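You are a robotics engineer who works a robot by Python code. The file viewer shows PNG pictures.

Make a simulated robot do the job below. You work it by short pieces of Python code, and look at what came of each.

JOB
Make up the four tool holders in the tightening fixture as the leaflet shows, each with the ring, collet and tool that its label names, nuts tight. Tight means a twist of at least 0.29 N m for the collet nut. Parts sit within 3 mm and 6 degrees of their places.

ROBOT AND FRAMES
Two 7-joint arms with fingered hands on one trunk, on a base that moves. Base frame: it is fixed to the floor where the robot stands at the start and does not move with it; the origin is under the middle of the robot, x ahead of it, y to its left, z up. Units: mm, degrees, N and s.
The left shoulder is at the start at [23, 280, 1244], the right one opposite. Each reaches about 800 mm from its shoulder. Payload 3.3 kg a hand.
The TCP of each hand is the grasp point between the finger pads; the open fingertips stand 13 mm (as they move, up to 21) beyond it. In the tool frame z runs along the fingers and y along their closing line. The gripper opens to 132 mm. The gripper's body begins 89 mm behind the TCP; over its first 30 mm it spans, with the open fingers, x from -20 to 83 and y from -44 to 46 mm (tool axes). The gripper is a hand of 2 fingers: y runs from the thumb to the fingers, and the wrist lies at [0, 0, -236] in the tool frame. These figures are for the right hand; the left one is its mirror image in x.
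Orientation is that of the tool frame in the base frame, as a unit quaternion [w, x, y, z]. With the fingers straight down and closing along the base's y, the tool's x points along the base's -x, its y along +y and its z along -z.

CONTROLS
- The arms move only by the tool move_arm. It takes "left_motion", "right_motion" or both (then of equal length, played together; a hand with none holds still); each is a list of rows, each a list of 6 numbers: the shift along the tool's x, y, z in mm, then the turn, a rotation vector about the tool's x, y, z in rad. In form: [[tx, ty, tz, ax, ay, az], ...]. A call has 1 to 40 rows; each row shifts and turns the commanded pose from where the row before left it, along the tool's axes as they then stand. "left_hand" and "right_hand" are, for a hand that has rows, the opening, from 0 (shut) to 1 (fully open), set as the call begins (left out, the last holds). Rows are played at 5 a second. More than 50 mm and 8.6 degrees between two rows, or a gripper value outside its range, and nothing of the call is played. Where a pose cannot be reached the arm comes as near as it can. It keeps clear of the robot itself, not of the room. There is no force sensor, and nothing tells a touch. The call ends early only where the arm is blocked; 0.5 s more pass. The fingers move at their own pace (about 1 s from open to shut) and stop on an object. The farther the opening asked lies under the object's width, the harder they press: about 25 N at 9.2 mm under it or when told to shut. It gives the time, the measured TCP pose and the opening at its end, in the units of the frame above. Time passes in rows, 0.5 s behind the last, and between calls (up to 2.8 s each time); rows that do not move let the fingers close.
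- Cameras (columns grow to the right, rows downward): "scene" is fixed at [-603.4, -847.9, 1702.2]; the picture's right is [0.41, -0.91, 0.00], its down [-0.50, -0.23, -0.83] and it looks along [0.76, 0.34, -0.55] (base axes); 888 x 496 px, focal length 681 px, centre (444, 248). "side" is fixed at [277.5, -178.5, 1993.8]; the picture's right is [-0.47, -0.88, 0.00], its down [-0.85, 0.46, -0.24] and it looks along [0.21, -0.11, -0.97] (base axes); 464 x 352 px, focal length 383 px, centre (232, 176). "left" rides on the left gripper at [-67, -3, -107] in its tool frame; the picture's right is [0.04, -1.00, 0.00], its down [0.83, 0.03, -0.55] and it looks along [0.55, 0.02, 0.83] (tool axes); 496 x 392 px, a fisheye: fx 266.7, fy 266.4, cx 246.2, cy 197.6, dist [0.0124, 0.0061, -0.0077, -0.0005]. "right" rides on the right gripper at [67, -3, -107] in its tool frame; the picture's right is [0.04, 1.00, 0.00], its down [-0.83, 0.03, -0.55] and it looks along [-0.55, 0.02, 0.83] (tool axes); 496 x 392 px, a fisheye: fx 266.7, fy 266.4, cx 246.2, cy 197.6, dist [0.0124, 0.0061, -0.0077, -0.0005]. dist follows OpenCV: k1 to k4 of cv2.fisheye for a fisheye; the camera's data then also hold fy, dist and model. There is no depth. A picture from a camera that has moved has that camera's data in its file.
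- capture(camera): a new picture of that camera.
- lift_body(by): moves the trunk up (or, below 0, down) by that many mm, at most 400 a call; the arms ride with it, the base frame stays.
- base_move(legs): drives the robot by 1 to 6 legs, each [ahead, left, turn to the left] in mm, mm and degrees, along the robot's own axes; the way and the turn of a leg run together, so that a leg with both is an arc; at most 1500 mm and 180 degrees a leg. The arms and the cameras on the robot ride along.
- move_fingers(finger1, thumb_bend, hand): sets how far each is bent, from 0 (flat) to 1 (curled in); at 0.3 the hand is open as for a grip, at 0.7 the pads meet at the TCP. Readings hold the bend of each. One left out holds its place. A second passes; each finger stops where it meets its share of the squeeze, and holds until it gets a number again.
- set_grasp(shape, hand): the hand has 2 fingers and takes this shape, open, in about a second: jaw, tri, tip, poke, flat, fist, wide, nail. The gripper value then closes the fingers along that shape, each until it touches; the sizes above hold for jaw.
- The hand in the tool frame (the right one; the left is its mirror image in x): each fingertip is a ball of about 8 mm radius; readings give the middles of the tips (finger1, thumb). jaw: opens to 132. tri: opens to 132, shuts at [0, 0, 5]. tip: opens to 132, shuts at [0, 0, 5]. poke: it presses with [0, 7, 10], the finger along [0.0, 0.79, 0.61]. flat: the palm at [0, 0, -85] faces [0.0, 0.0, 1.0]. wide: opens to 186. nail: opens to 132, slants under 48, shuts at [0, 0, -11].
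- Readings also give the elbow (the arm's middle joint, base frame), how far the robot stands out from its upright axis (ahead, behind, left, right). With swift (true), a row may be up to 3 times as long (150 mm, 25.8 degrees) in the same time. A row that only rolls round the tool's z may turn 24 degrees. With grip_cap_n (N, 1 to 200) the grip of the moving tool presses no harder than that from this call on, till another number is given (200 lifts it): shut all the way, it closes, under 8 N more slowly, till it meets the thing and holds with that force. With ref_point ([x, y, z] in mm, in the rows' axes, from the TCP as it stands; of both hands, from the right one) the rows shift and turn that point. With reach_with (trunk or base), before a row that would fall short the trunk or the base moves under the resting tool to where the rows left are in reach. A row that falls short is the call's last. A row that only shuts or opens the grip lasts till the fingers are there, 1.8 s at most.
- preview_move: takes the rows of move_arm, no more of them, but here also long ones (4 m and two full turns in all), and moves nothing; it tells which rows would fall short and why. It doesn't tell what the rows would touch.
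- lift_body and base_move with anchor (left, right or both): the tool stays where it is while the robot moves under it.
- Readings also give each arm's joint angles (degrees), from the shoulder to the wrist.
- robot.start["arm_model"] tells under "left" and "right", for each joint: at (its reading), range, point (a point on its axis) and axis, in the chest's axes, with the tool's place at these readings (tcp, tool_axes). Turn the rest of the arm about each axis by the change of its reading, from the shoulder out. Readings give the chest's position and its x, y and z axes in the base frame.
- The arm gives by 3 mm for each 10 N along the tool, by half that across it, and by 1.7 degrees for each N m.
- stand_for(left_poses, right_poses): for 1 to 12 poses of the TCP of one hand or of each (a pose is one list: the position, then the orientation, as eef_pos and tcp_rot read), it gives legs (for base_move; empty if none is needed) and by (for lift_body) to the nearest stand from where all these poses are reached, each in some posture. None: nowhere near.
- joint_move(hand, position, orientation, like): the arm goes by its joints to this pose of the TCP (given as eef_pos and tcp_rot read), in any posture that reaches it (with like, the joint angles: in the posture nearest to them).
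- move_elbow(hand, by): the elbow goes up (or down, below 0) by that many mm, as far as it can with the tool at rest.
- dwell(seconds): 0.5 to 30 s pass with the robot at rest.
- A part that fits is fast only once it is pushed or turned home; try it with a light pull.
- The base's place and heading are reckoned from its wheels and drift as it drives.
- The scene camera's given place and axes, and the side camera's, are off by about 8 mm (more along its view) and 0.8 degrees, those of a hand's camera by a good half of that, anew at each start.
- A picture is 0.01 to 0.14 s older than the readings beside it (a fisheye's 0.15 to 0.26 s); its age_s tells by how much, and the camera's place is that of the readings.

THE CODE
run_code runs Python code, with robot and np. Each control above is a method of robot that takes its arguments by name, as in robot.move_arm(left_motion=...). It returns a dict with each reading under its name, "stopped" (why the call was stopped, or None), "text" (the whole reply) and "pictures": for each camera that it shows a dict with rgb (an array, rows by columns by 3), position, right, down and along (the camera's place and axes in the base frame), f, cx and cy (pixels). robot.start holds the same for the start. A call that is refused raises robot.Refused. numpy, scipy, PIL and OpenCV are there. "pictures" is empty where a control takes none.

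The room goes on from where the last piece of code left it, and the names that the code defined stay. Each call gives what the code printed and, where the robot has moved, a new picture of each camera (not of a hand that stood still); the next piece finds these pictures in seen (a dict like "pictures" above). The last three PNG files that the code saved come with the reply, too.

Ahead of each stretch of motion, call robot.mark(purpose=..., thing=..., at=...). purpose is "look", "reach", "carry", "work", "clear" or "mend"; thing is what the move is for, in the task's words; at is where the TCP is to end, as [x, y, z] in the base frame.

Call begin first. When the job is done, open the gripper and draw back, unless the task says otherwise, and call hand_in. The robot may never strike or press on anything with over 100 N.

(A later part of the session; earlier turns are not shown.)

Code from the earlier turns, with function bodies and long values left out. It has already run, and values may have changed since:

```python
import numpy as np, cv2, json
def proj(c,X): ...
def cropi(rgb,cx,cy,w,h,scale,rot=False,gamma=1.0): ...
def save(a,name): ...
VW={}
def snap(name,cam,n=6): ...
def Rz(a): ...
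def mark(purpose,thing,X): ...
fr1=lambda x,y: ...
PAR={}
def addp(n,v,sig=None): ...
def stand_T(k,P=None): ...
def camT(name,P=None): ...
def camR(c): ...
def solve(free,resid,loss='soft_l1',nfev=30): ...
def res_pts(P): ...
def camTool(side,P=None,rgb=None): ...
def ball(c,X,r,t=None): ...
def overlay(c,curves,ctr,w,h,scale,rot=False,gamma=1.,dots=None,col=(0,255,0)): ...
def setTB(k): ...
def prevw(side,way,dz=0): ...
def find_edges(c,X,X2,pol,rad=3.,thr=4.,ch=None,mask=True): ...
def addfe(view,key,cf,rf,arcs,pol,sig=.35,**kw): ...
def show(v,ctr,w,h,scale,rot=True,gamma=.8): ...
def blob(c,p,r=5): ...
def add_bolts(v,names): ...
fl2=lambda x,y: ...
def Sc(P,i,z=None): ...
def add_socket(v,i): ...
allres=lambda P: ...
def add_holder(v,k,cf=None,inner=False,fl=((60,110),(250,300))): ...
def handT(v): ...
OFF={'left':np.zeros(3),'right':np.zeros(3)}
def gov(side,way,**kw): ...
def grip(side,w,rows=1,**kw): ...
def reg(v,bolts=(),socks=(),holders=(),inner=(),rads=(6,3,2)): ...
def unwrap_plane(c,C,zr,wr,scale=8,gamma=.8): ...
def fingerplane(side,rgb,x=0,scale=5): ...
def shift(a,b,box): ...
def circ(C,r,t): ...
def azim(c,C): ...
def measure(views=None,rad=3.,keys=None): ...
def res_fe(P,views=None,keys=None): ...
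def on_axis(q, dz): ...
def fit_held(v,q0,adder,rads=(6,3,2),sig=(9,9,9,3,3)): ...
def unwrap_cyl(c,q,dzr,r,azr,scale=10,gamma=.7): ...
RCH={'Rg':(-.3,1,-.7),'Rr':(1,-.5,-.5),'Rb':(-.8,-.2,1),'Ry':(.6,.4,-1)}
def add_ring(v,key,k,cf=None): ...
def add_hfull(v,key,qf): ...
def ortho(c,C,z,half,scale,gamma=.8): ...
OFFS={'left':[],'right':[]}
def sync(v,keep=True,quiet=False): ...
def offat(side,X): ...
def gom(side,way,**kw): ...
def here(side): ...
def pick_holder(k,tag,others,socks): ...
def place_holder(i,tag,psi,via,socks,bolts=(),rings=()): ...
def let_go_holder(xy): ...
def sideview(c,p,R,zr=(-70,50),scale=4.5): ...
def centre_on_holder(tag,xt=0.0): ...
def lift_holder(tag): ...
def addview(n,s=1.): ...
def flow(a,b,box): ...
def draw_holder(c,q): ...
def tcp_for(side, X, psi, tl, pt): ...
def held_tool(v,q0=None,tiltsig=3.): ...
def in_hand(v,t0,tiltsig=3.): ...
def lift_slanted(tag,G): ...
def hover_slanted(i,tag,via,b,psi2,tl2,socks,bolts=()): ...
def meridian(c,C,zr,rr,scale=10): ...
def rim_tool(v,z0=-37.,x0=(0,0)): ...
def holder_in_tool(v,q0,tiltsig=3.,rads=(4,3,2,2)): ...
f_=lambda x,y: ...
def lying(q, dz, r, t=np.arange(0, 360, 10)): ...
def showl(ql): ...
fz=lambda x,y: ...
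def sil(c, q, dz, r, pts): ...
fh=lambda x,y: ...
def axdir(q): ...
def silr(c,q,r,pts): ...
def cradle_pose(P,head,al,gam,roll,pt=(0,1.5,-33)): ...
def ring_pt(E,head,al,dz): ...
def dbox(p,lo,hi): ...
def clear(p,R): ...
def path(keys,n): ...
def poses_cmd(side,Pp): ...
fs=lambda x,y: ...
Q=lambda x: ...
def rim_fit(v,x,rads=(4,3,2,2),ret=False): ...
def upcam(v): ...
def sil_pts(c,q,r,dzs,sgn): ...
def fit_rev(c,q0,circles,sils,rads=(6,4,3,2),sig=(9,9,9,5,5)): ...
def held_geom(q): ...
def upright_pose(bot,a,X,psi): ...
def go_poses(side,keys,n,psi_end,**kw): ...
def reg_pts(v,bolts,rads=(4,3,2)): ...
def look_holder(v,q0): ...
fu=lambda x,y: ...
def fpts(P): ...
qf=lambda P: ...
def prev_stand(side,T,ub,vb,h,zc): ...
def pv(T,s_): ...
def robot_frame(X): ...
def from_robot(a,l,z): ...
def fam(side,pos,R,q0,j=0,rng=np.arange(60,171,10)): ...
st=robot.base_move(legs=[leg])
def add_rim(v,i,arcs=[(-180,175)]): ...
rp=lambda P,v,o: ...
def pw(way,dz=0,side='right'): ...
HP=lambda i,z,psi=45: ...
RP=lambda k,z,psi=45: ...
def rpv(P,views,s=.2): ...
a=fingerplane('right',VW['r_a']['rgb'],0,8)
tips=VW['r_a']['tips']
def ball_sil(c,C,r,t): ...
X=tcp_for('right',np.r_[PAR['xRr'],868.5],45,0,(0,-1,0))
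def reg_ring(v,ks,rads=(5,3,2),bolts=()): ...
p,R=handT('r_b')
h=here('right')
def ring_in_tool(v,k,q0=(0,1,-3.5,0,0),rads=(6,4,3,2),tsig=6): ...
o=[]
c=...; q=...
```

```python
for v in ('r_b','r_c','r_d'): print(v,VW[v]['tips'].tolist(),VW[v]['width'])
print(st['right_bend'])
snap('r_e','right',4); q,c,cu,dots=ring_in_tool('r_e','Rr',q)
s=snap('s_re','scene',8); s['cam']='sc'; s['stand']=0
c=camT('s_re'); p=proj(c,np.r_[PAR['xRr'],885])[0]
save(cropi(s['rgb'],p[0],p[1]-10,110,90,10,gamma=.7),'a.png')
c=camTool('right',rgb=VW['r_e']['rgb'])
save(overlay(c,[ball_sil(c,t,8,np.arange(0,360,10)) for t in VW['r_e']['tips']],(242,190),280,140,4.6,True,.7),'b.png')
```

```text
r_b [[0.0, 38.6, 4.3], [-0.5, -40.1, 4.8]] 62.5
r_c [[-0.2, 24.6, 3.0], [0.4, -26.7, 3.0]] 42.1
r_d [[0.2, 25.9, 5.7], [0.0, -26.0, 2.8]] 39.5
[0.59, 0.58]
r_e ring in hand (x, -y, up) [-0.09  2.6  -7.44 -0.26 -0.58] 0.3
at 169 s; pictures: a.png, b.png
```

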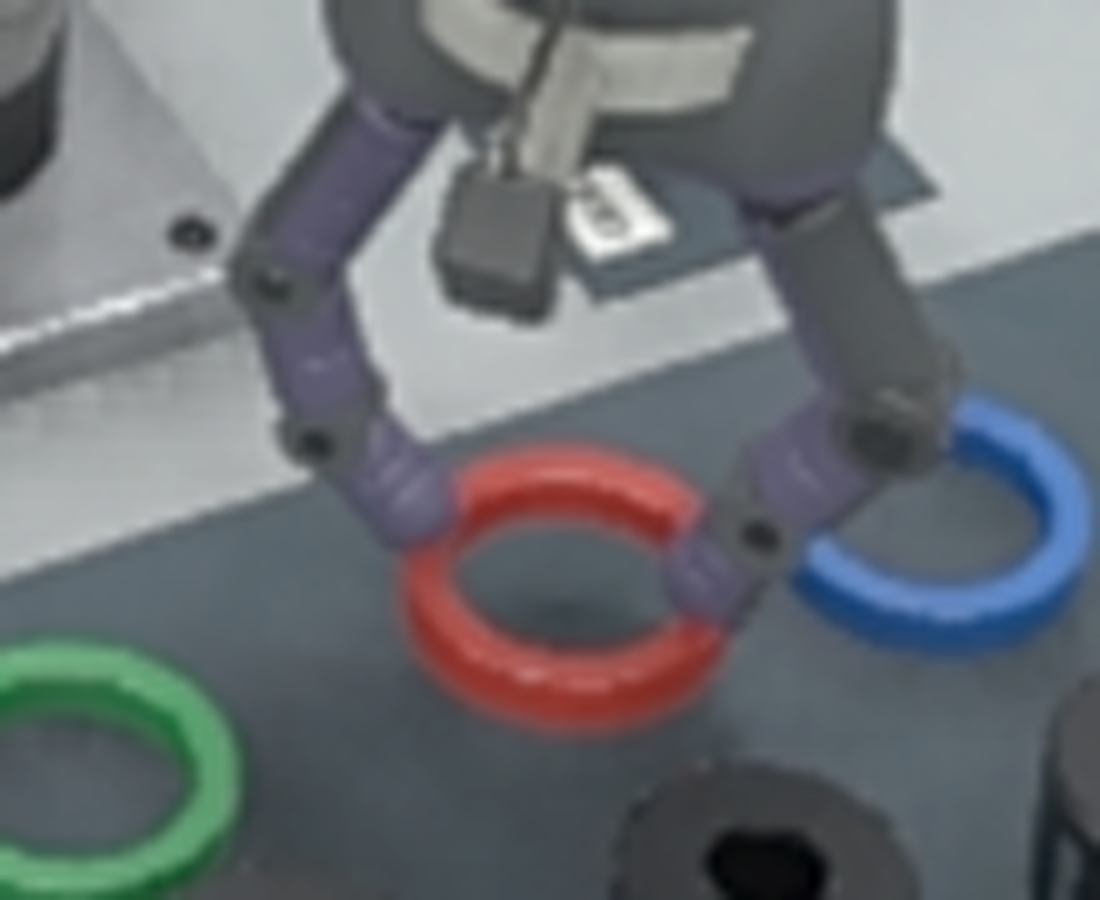

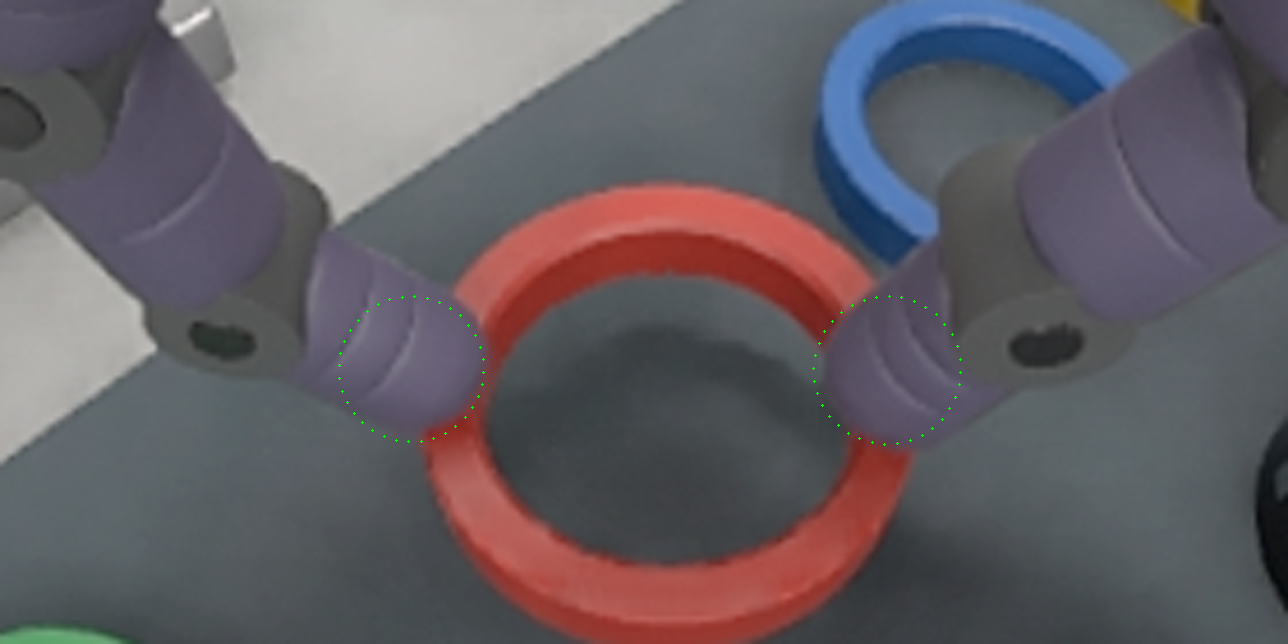

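```python
st=robot.dwell(seconds=1.5); print(st['right_width'],st['right_fingertips'],st['right_bend'])
snap('r_f','right',4); q,c,cu,dots=ring_in_tool('r_f','Rr',q)
```

```text
39.5 [[0.2, 25.9, 5.7], [0.0, -26.0, 2.8]] [0.59, 0.58]
r_f ring in hand (x, -y, up) [-0.07  2.59 -7.38 -0.31 -0.59] 0.28
at 171 s; pictures: scene, side
```

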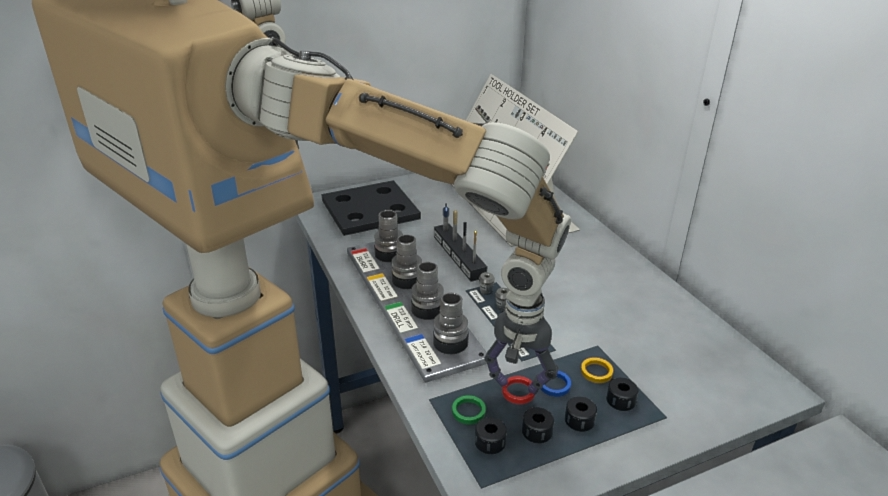

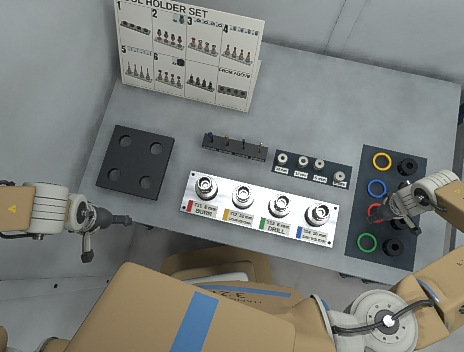

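```python
qr=q.copy(); F_=np.array([1,-1,-1.])
X=tcp_for('right',np.r_[PAR['hq0'][:2],970+9.3+7],45,0,qr[:3]*F_)
print(X)
OFF['right']=np.array([1.5,-1.5,.3])
gov('right',[(300,592,945),(230,605,1000),(-100,560,1008),tuple(X)],vmax=40,post=2)
snap('r_g','right',5)
q,c,cu,dots=ring_in_tool('r_g','Rr',qr)
save(overlay(c,cu,(242,175),220,160,5,True,.8,dots),'a.png')
```

```text
[-187.29  534.14  993.68]
right cmd [-188.79  535.64  993.38   45.      0.  ] read-cmd [ 0.61 -0.59  2.02] rot [0.08 0.08 0.13] w 39.2 J [87, -6, -109, 73, -72, 2, 57] zc 1388.3 stop None
r_g ring in hand (x, -y, up) [-0.49  2.69 -8.82 -0.7  -0.57] 0.34
at 176 s; pictures: scene, right, side, a.png
```

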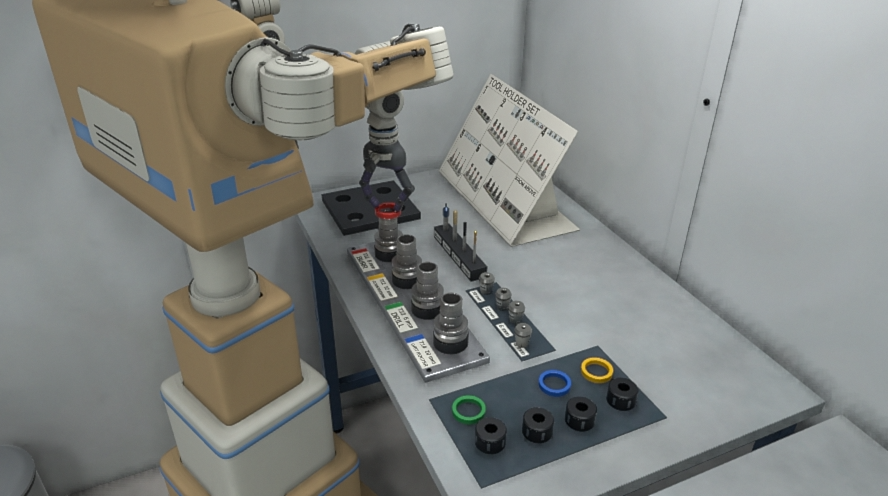

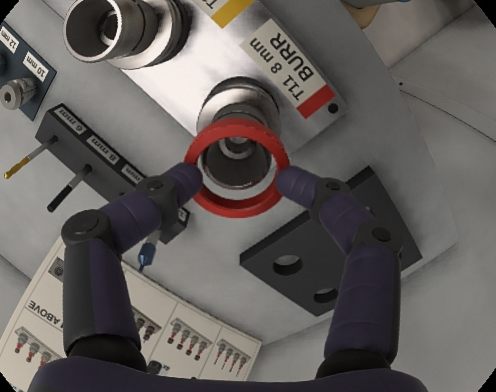

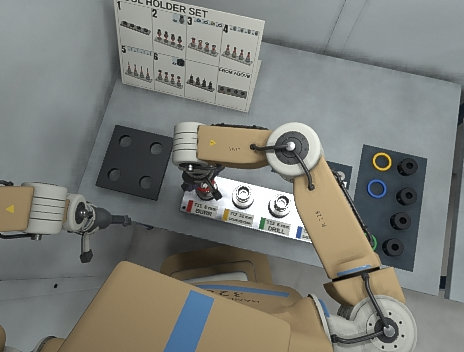

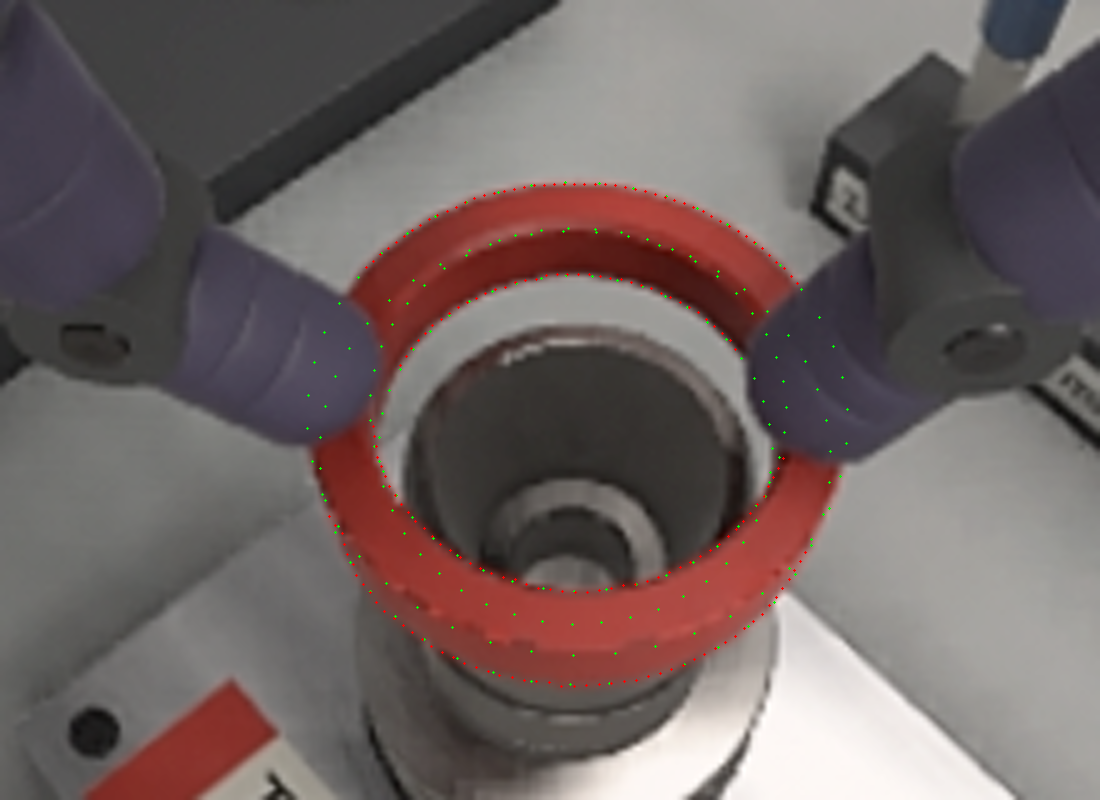

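```python
v='r_g'; addview(v,2.)
add_bolts(v,['boltNL']); add_rim(v,1); add_rim(v,0,[(100,260)])
addfe(v,'K0f',lambda P:P['hq0']+[0,0,-54.1],lambda P:P['Hg'][4],[(70,100),(260,290)],0,thr=4,mask=False)
addfe(v,'K0s',lambda P:P['hq0']+[0,0,-27.6],lambda P:P['Hg'][6],[(130,230)],-1,thr=4,mask=False)
for rad in (4,3,2):
    measure([v],rad); solve(['v_'+v],lambda P:np.r_[res_fe(P,[v]),rpv(P,[v])])
print(PAR['v_'+v],np.median(np.abs(res_fe(PAR,[v])))*.35,rpv(PAR,[v])*.2); sync(v)
p,R=handT(v); print('ring centre',p+R@(q[:3]*F_),p+R@(qr[:3]*F_),'holder',PAR['hq0'])
save(show(v,(200,110),300,220,4.4),'a.png')
```

```text
[ 2.6  -2.31 -1.23  0.39  0.59  0.4 ] 0.2533703691645161 [-0.37  0.09]
sync r_g hand [-188.07  533.66  994.05] OFF [ 0.72 -1.98  0.66] rot [0.31 0.52 0.46]
ring centre [-186.62  535.97  985.23] [-186.37  535.59  986.66] holder [-185.51  536.02  970.1 ]
at 176 s; pictures: a.png
```

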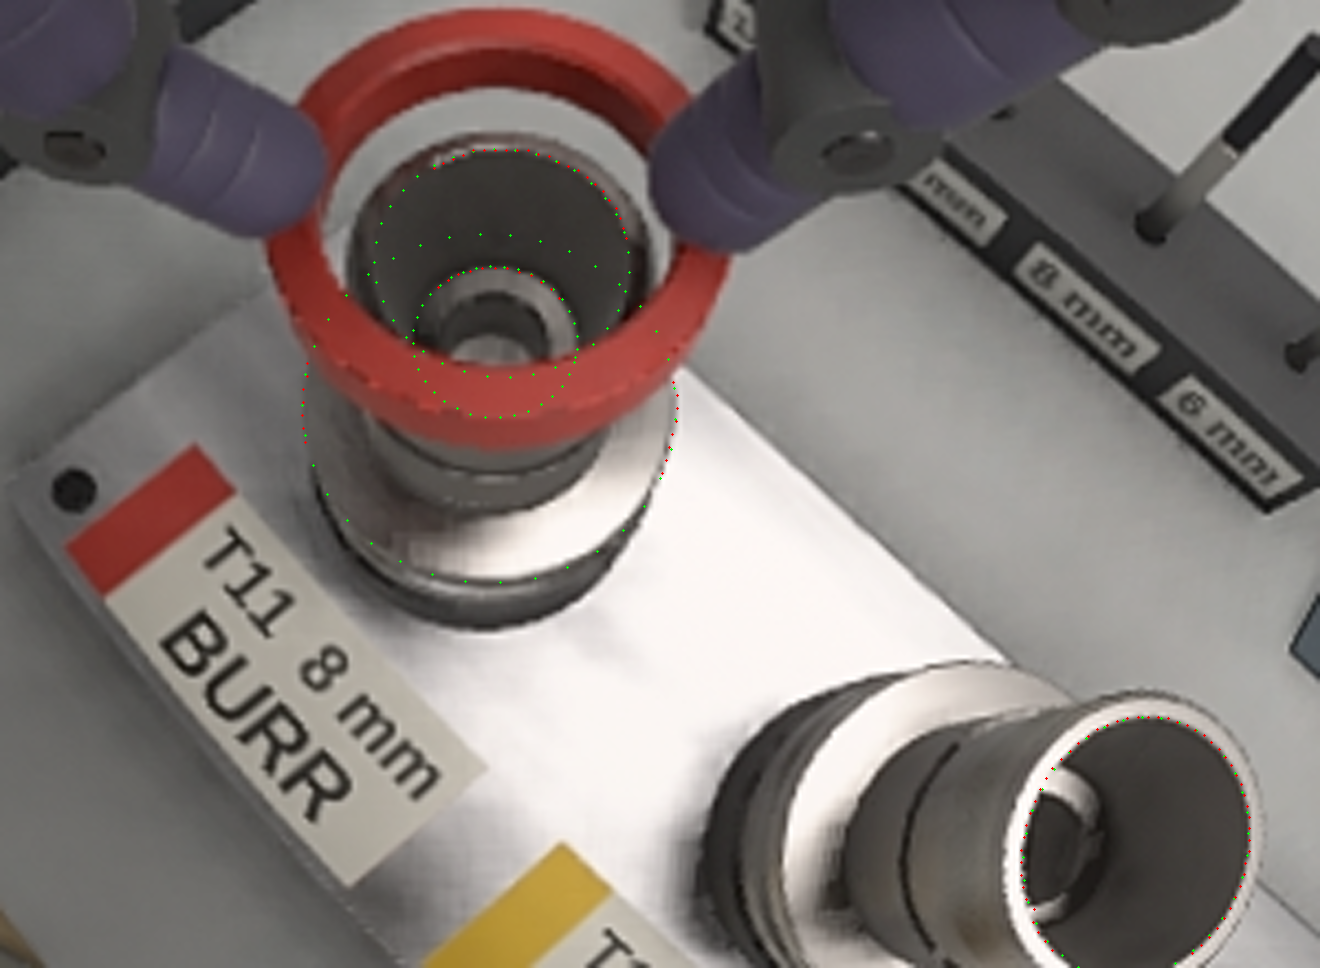

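```python
h=here('right'); d=PAR['hq0'][:2]-np.array([-186.5,535.8]); X=np.r_[h[:2]+d,980]
gov('right',[(X[0],X[1],990),tuple(X)],vmax=7,post=1)
snap('r_h','right',3); q,c,cu,dots=ring_in_tool('r_h','Rr',qr); o=[overlay(c,cu,(242,175),220,160,4,True,.8)]
grip('right',0,3,grip_cap_n=4); print(st['right_fingertips'])
snap('r_i','right',3); o.append(cropi(VW['r_i']['rgb'],242,175,220,160,4,True,.8))
save(np.vstack(o),'a.png')
```

```text
right cmd [-187.8   535.86  979.34   45.      0.  ] read-cmd [ 1.25 -0.82  1.86] rot [0.   0.   0.13] w 39.2 J [86, -7, -111, 72, -69, 3, 57] zc 1388.6 stop None
r_h ring in hand (x, -y, up) [-0.37  2.7  -8.66 -0.84 -0.47] 0.32
right cmd [-187.8   535.86  979.34   45.      0.  ] read-cmd [ 1.18 -0.89  1.86] rot [0.   0.   0.13] w 38.3 J [86, -7, -111, 72, -69, 3, 57] zc 1388.6 stop None
[[-0.1, 24.5, 4.1], [-0.3, -27.1, 4.4]]
at 178 s; pictures: scene, right, side, a.png
```

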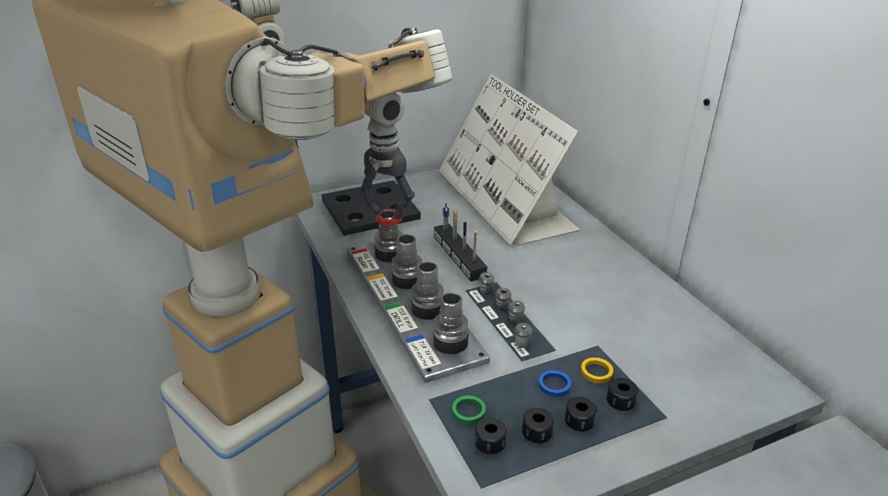

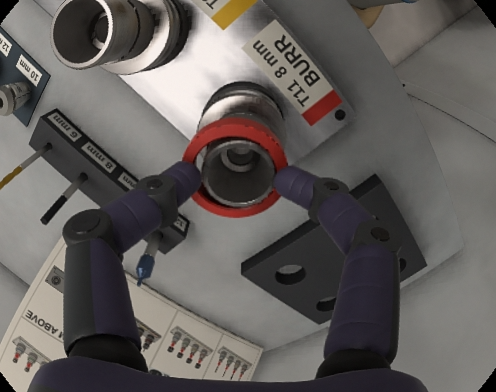

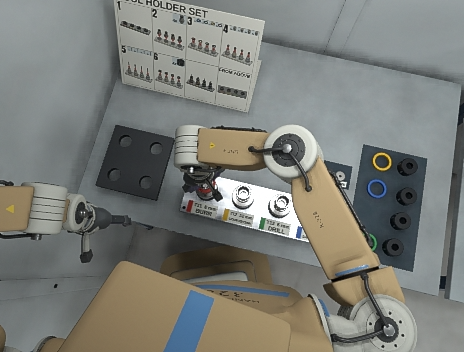

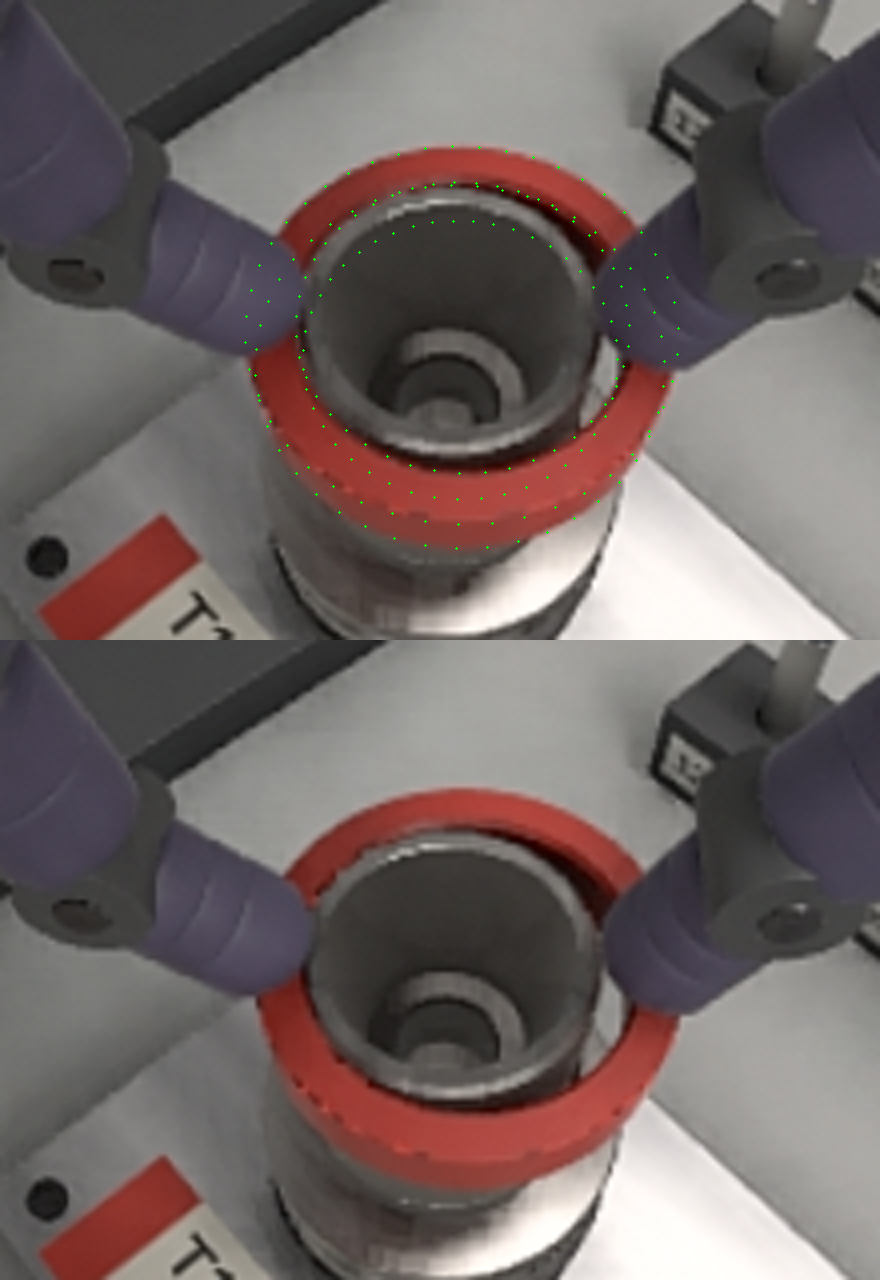

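```python
grip('right',56,2,grip_cap_n=200); print(st['right_fingertips'])
snap('r_j','right',5)
s=snap('s_rj','scene',8); s['cam']='sc'; s['stand']=0
save(cropi(VW['r_j']['rgb'],242,150,200,180,5,True,.8),'a.png')
save(unwrap_plane(camT('s_rj'),PAR['hq0'],(880,1000),50,6),'b.png')
```

```text
right cmd [-187.8   535.86  979.34   45.      0.  ] read-cmd [ 1.25 -0.82  1.96] rot [0.   0.   0.13] w 55.9 J [86, -7, -111, 72, -69, 3, 57] zc 1388.6 stop None
[[0.7, 36.3, 5.4], [-0.2, -36.3, 5.3]]
at 179 s; pictures: scene, right, side, a.png, b.png
```

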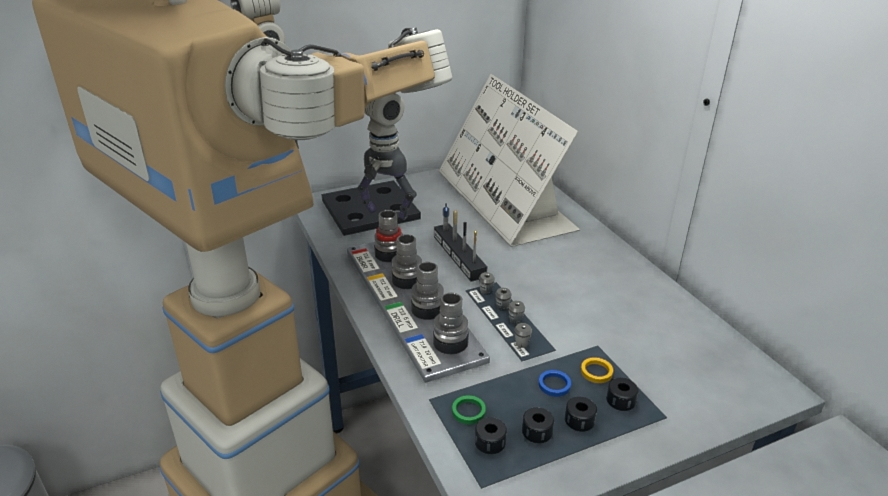

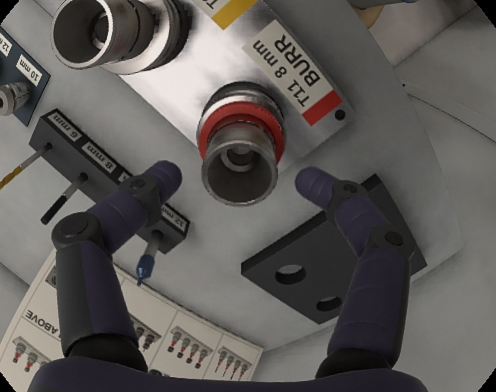

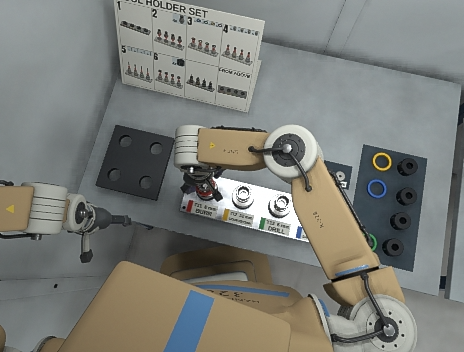

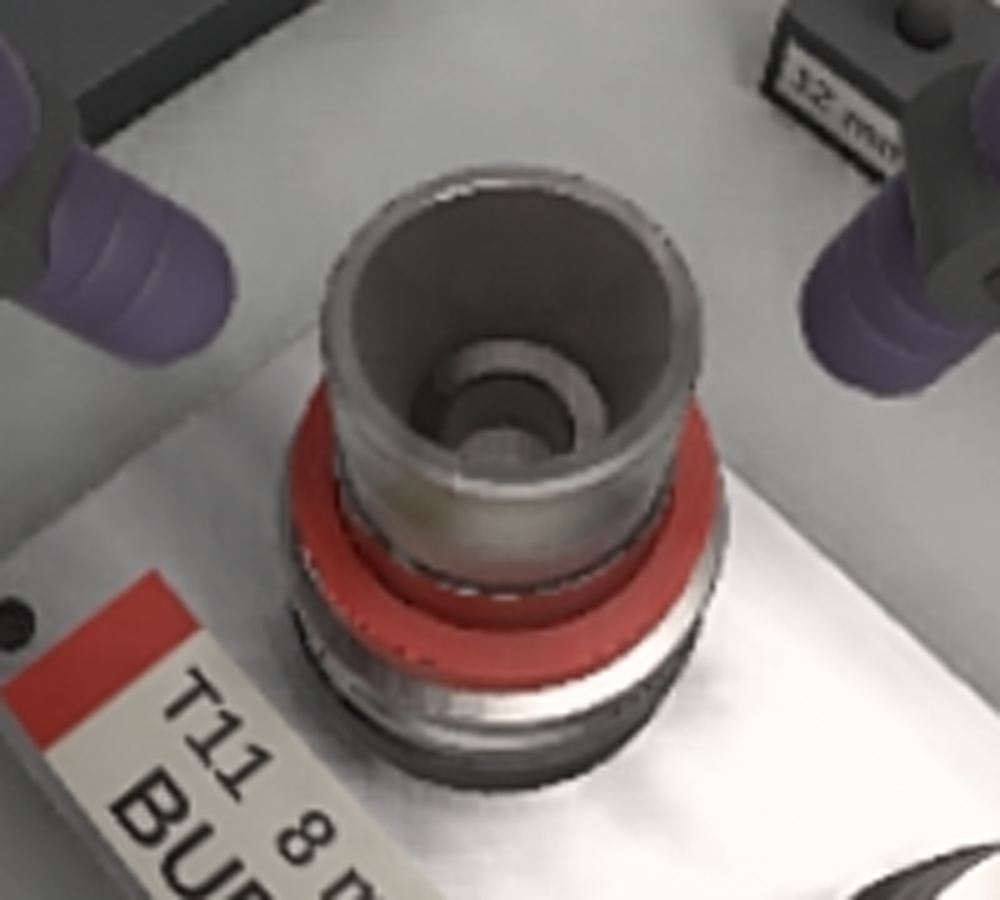

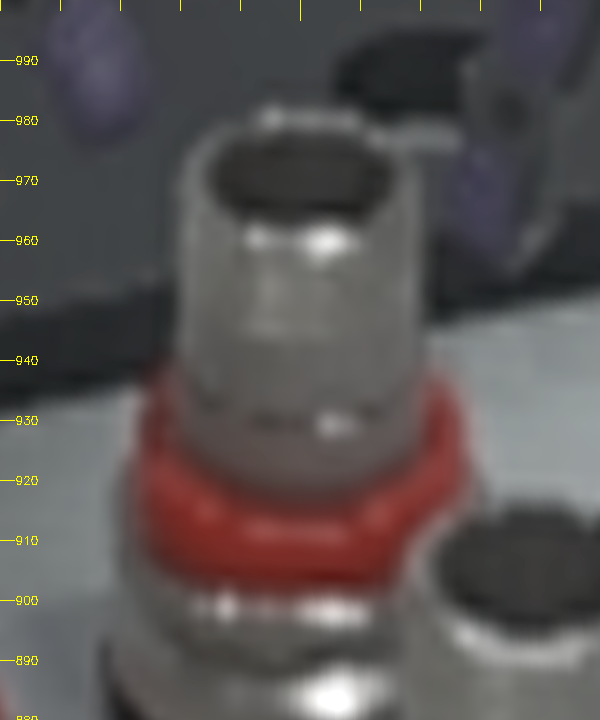

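```python
def reg_hold(v,i,others=(),bolts=(),rads=(4,3,2),step=True,arcs=[(-180,175)],sig=2.):
    addview(v,sig); add_rim(v,i,arcs)
    for j in others: add_rim(v,j)
    if step: addfe(v,'K%ds'%i,lambda P:P['hq%d'%i]+[0,0,-27.6],lambda P:P['Hg'][6],[(130,230)],-1,thr=4,mask=False)
    for j,rad in enumerate(rads):
        if j==1 and bolts: add_bolts(v,bolts)
        measure([v],rad); solve(['v_'+v],lambda P:np.r_[res_fe(P,[v]),rpv(P,[v])])
    print(v,PAR['v_'+v],'px',round(np.median(np.abs(res_fe(PAR,[v])))*.35,2),rpv(PAR,[v])*.2)
reg_hold('r_j',0,[1],['boltNL']); sync('r_j')
def ring_on(v,i,k,z0=926,arcs=[(-115,115)],bot=True):
    c=camT(v); g=PAR['Rgeo']; kw=dict(ch=RCH[k],mask=False); hh=g[3]-g[0]
    cs=[(0,g[1],[(a,b) for a,b in ((-115,-75),(75,115))],-1,6,.35,kw)]+([(hh,g[1],[(-60,60)],-1,6,.35,kw)] if bot else [(0,g[1],[(-70,70)],-1,6,.35,kw)])
    q,e,cu,dots=fit_rev(c,np.r_[PAR['hq%d'%i][:2],z0,0,0],cs,[],(4,3,2),sig=(.3,.3,9,1,1)); print(v,k,'ring top',q,e); return q,c,cu,dots
q,c,cu,dots=ring_on('r_j',0,'Rr'); a=overlay(c,cu+[circ(PAR['hq0']+[0,0,-54.1],31.57,np.arange(0,360,5))],(242,140),130,130,6,True,.8,dots)
q,c,cu,dots=ring_on('s_rj',0,'Rr'); p=proj(c,q[:3])[0]; b=overlay(c,cu,p,52,52,15,False,.8,dots)
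save(np.hstack([a,b]),'a.png')
```

```text
r_j [ 3.87 -0.72 -1.3   0.02  0.44  0.18] px 0.36 [-0.08  0.16]
sync r_j hand [-185.36  534.7   978.99] OFF [ 2.45 -1.16 -0.35] rot [-0.01  0.27  0.24]
r_j Rr ring top [-185.58  536.28  928.59    1.27   -1.9 ] 0.62
s_rj Rr ring top [-185.55  535.89  928.46    0.05   -1.37] 0.45
at 179 s; pictures: a.png
```

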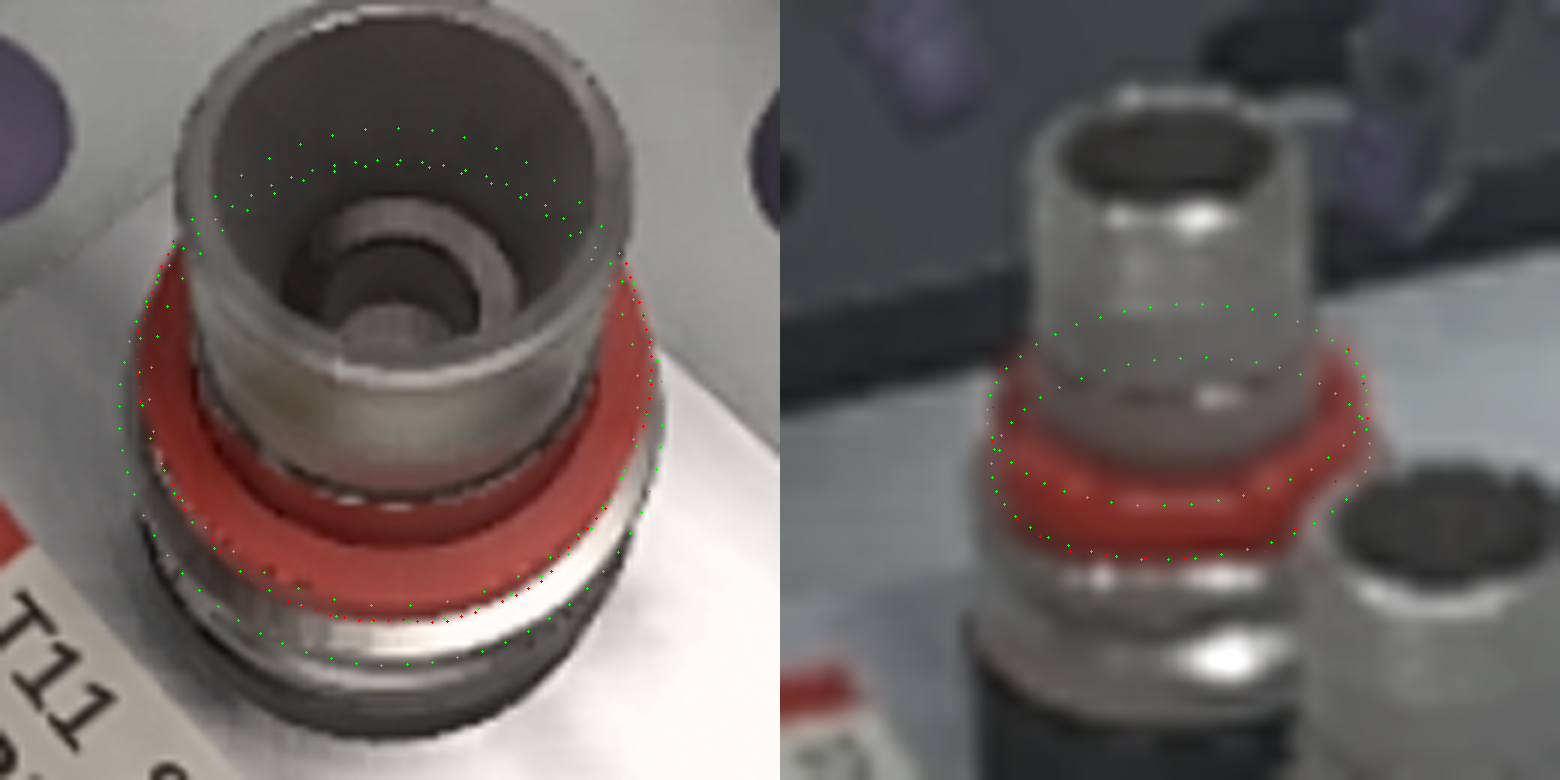

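```python
X=tcp_for('right',np.r_[PAR['hq0'][:2],932],45,0,(0,-1,0))
mark('work','red ring',X)
gov('right',[(X[0],X[1],965),(X[0],X[1],945),tuple(X)],hand=46/132,vmax=12,post=2)
print(st['right_fingertips'])
snap('r_k','right',4); s=snap('s_rk','scene',8); s['cam']='sc'; s['stand']=0
save(cropi(VW['r_k']['rgb'],242,190,240,240,4,True,.8),'a.png')
q,c,cu,dots=ring_on('s_rk',0,'Rr'); p=proj(c,q[:3])[0]; save(overlay(c,cu,p,70,70,12,False,.8,dots),'b.png')
```

```text
right cmd [-188.66  536.47  932.35   45.      0.  ] read-cmd [2.   0.49 1.65] rot [ 0.08 -0.08  0.13] w 47.6 J [80, -9, -115, 63, -64, 2, 53] zc 1387.0 stop None
[[0.4, 32.6, 4.2], [0.1, -32.2, 5.2]]
s_rk Rr ring top [-185.58  535.81  928.35   -0.49   -1.76] 0.49
at 181 s; pictures: scene, right, side, a.png, b.png
```

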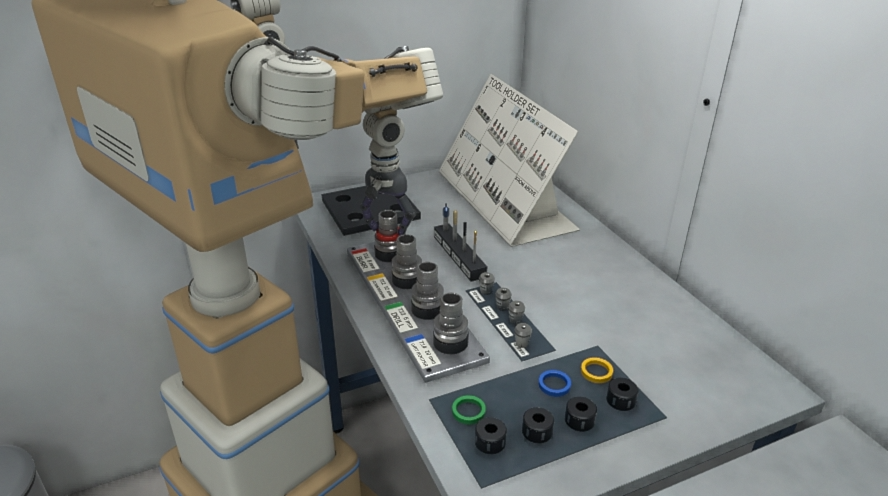

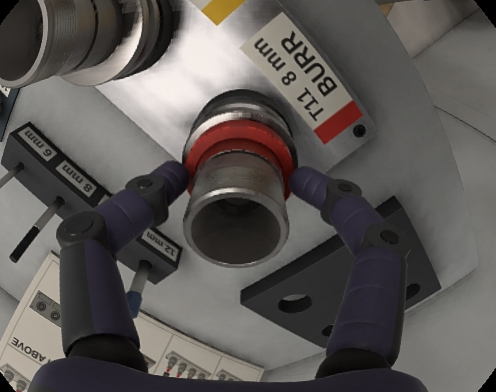

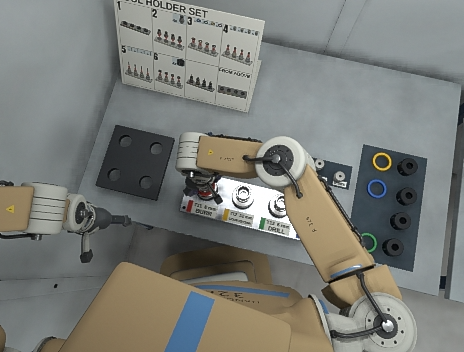

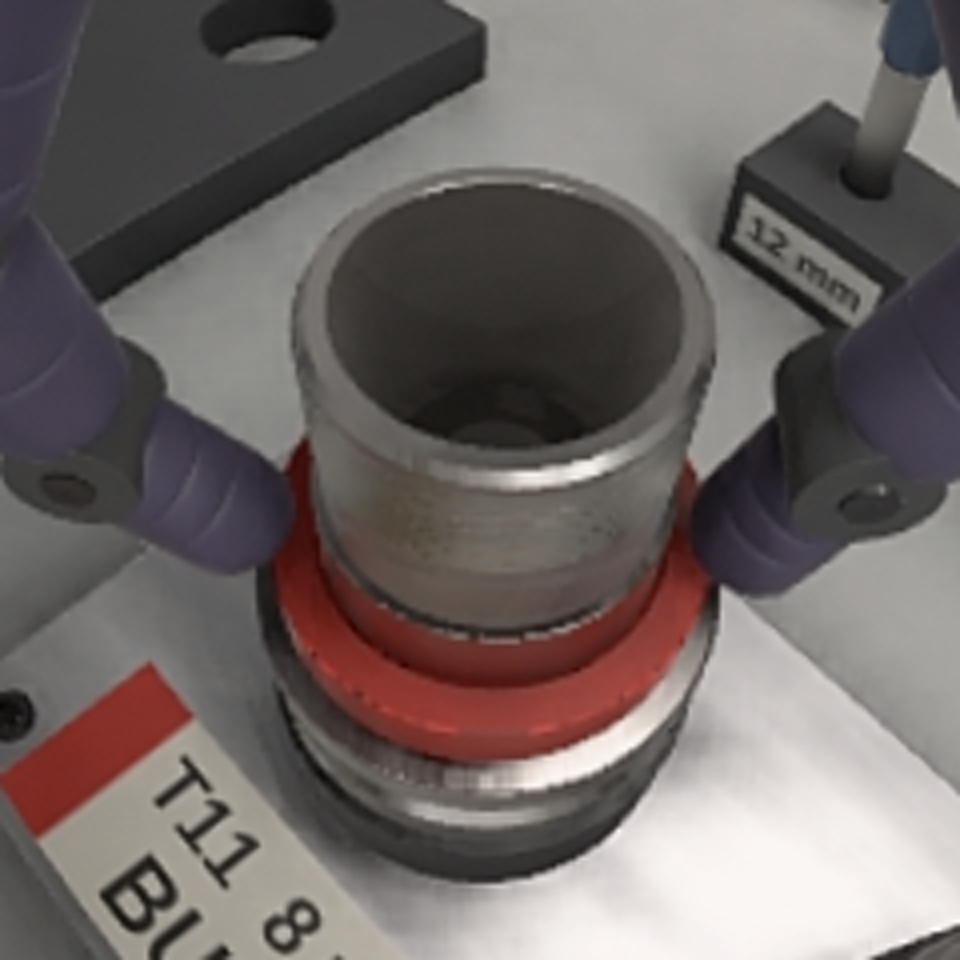

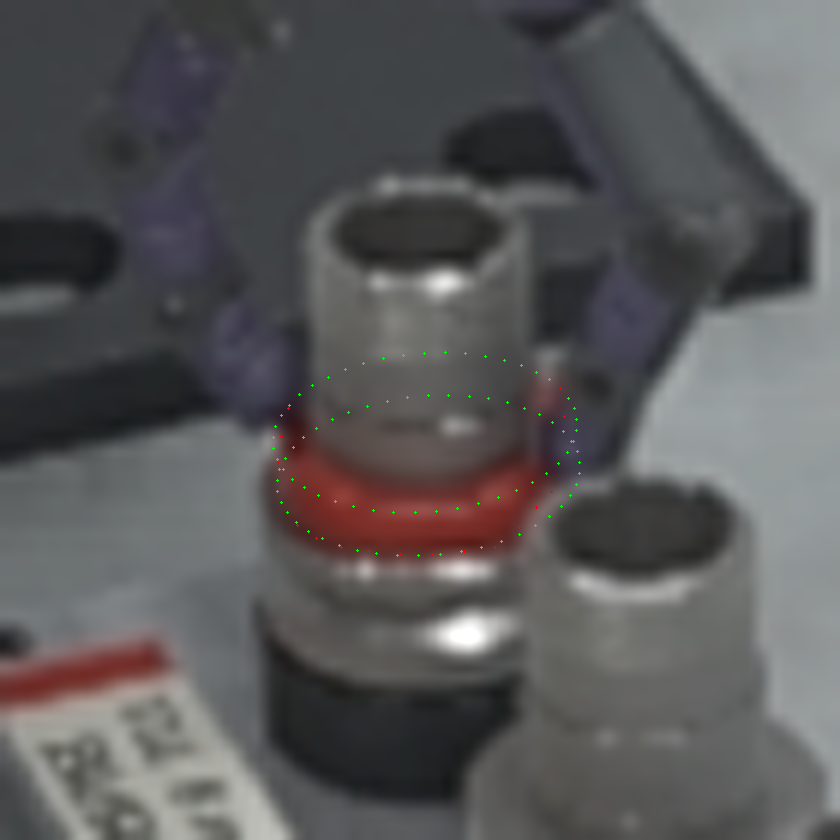

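```python
reg_hold('r_k',0,[],['boltNL'],step=False); sync('r_k',keep=False)
def merid(v,C,pix_rng=(-75,5),r=30,daz=0):
    c=camT(v); az=np.radians(azim(c,C)+daz); e=np.array([np.cos(az),np.sin(az),0])
    rr,zz=np.meshgrid(np.arange(10,42,.1),np.arange(pix_rng[1],pix_rng[0],-.1)); X=C+rr.ravel()[:,None]*e+zz.ravel()[:,None]*[0,0,1]
    p=proj(c,X).astype(np.float32).reshape(*rr.shape,2); a=cv2.remap(c['rgb'],p[...,0],p[...,1],cv2.INTER_CUBIC)
    return a
ims=[]
for v in ('r_k','r_j','s_rk'):
    a=merid(v,PAR['hq0'],(-80,0)); a=(255*(a/255.)**.7).astype(np.uint8)
    for z in range(5,80,5): cv2.line(a,(0,z*10),(10,z*10),(255,255,0),1); cv2.putText(a,str(-z),(12,z*10+4),0,.4,(255,255,0),1)
    for r in (20,21,27.9,31.6): 
        for y in range(0,800,8): a[y:y+2,int((r-10)*10)]=(0,255,0)
    ims.append(a)
save(np.hstack(ims),'a.png')
```

```text
r_k [-1.76  2.6  -3.12 -0.59 -0.92  0.19] px 0.37 [ 2.93 -0.08]
sync r_k hand [-188.94  537.79  929.43] OFF [-0.28  1.32 -2.92] rot [-0.5  -1.06  0.24]
at 181 s; pictures: a.png
```

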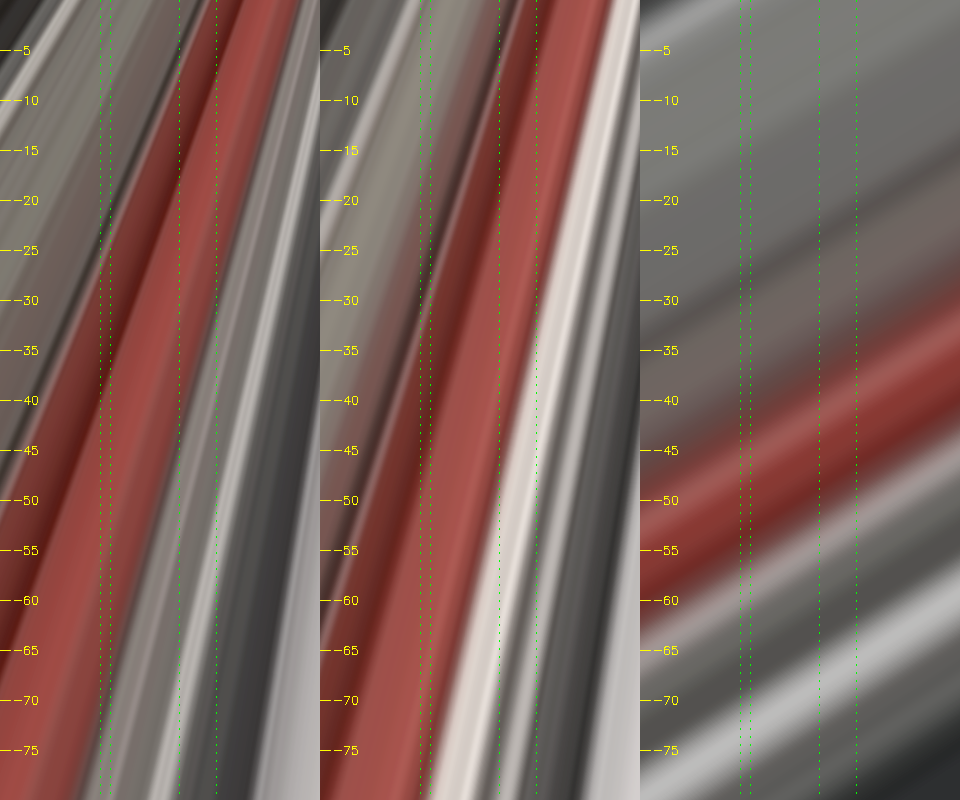

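```python
o=[]
for v in ('r_a','r_b','r_d'):
    if 'v_'+v not in PAR:
        reg_ring(v,['Rg'],bolts=['boltFR','boltNR'])
    o.append(unwrap_plane(camT(v),PAR['hq3'],(870,990),42,5))
save(np.hstack(o),'a.png')
c=camT('s_rk')
save(np.hstack([unwrap_plane(c,PAR['hq%d'%i],(870,990),42,5) for i in (0,2,3)]),'b.png')
save(show('r_k',(242,170),260,220,4),'c.png')
```

```text
r_d [ 3.01 -0.29 -2.67  0.24 -0.17 -0.05] px 0.11
at 181 s; pictures: a.png, b.png, c.png
```

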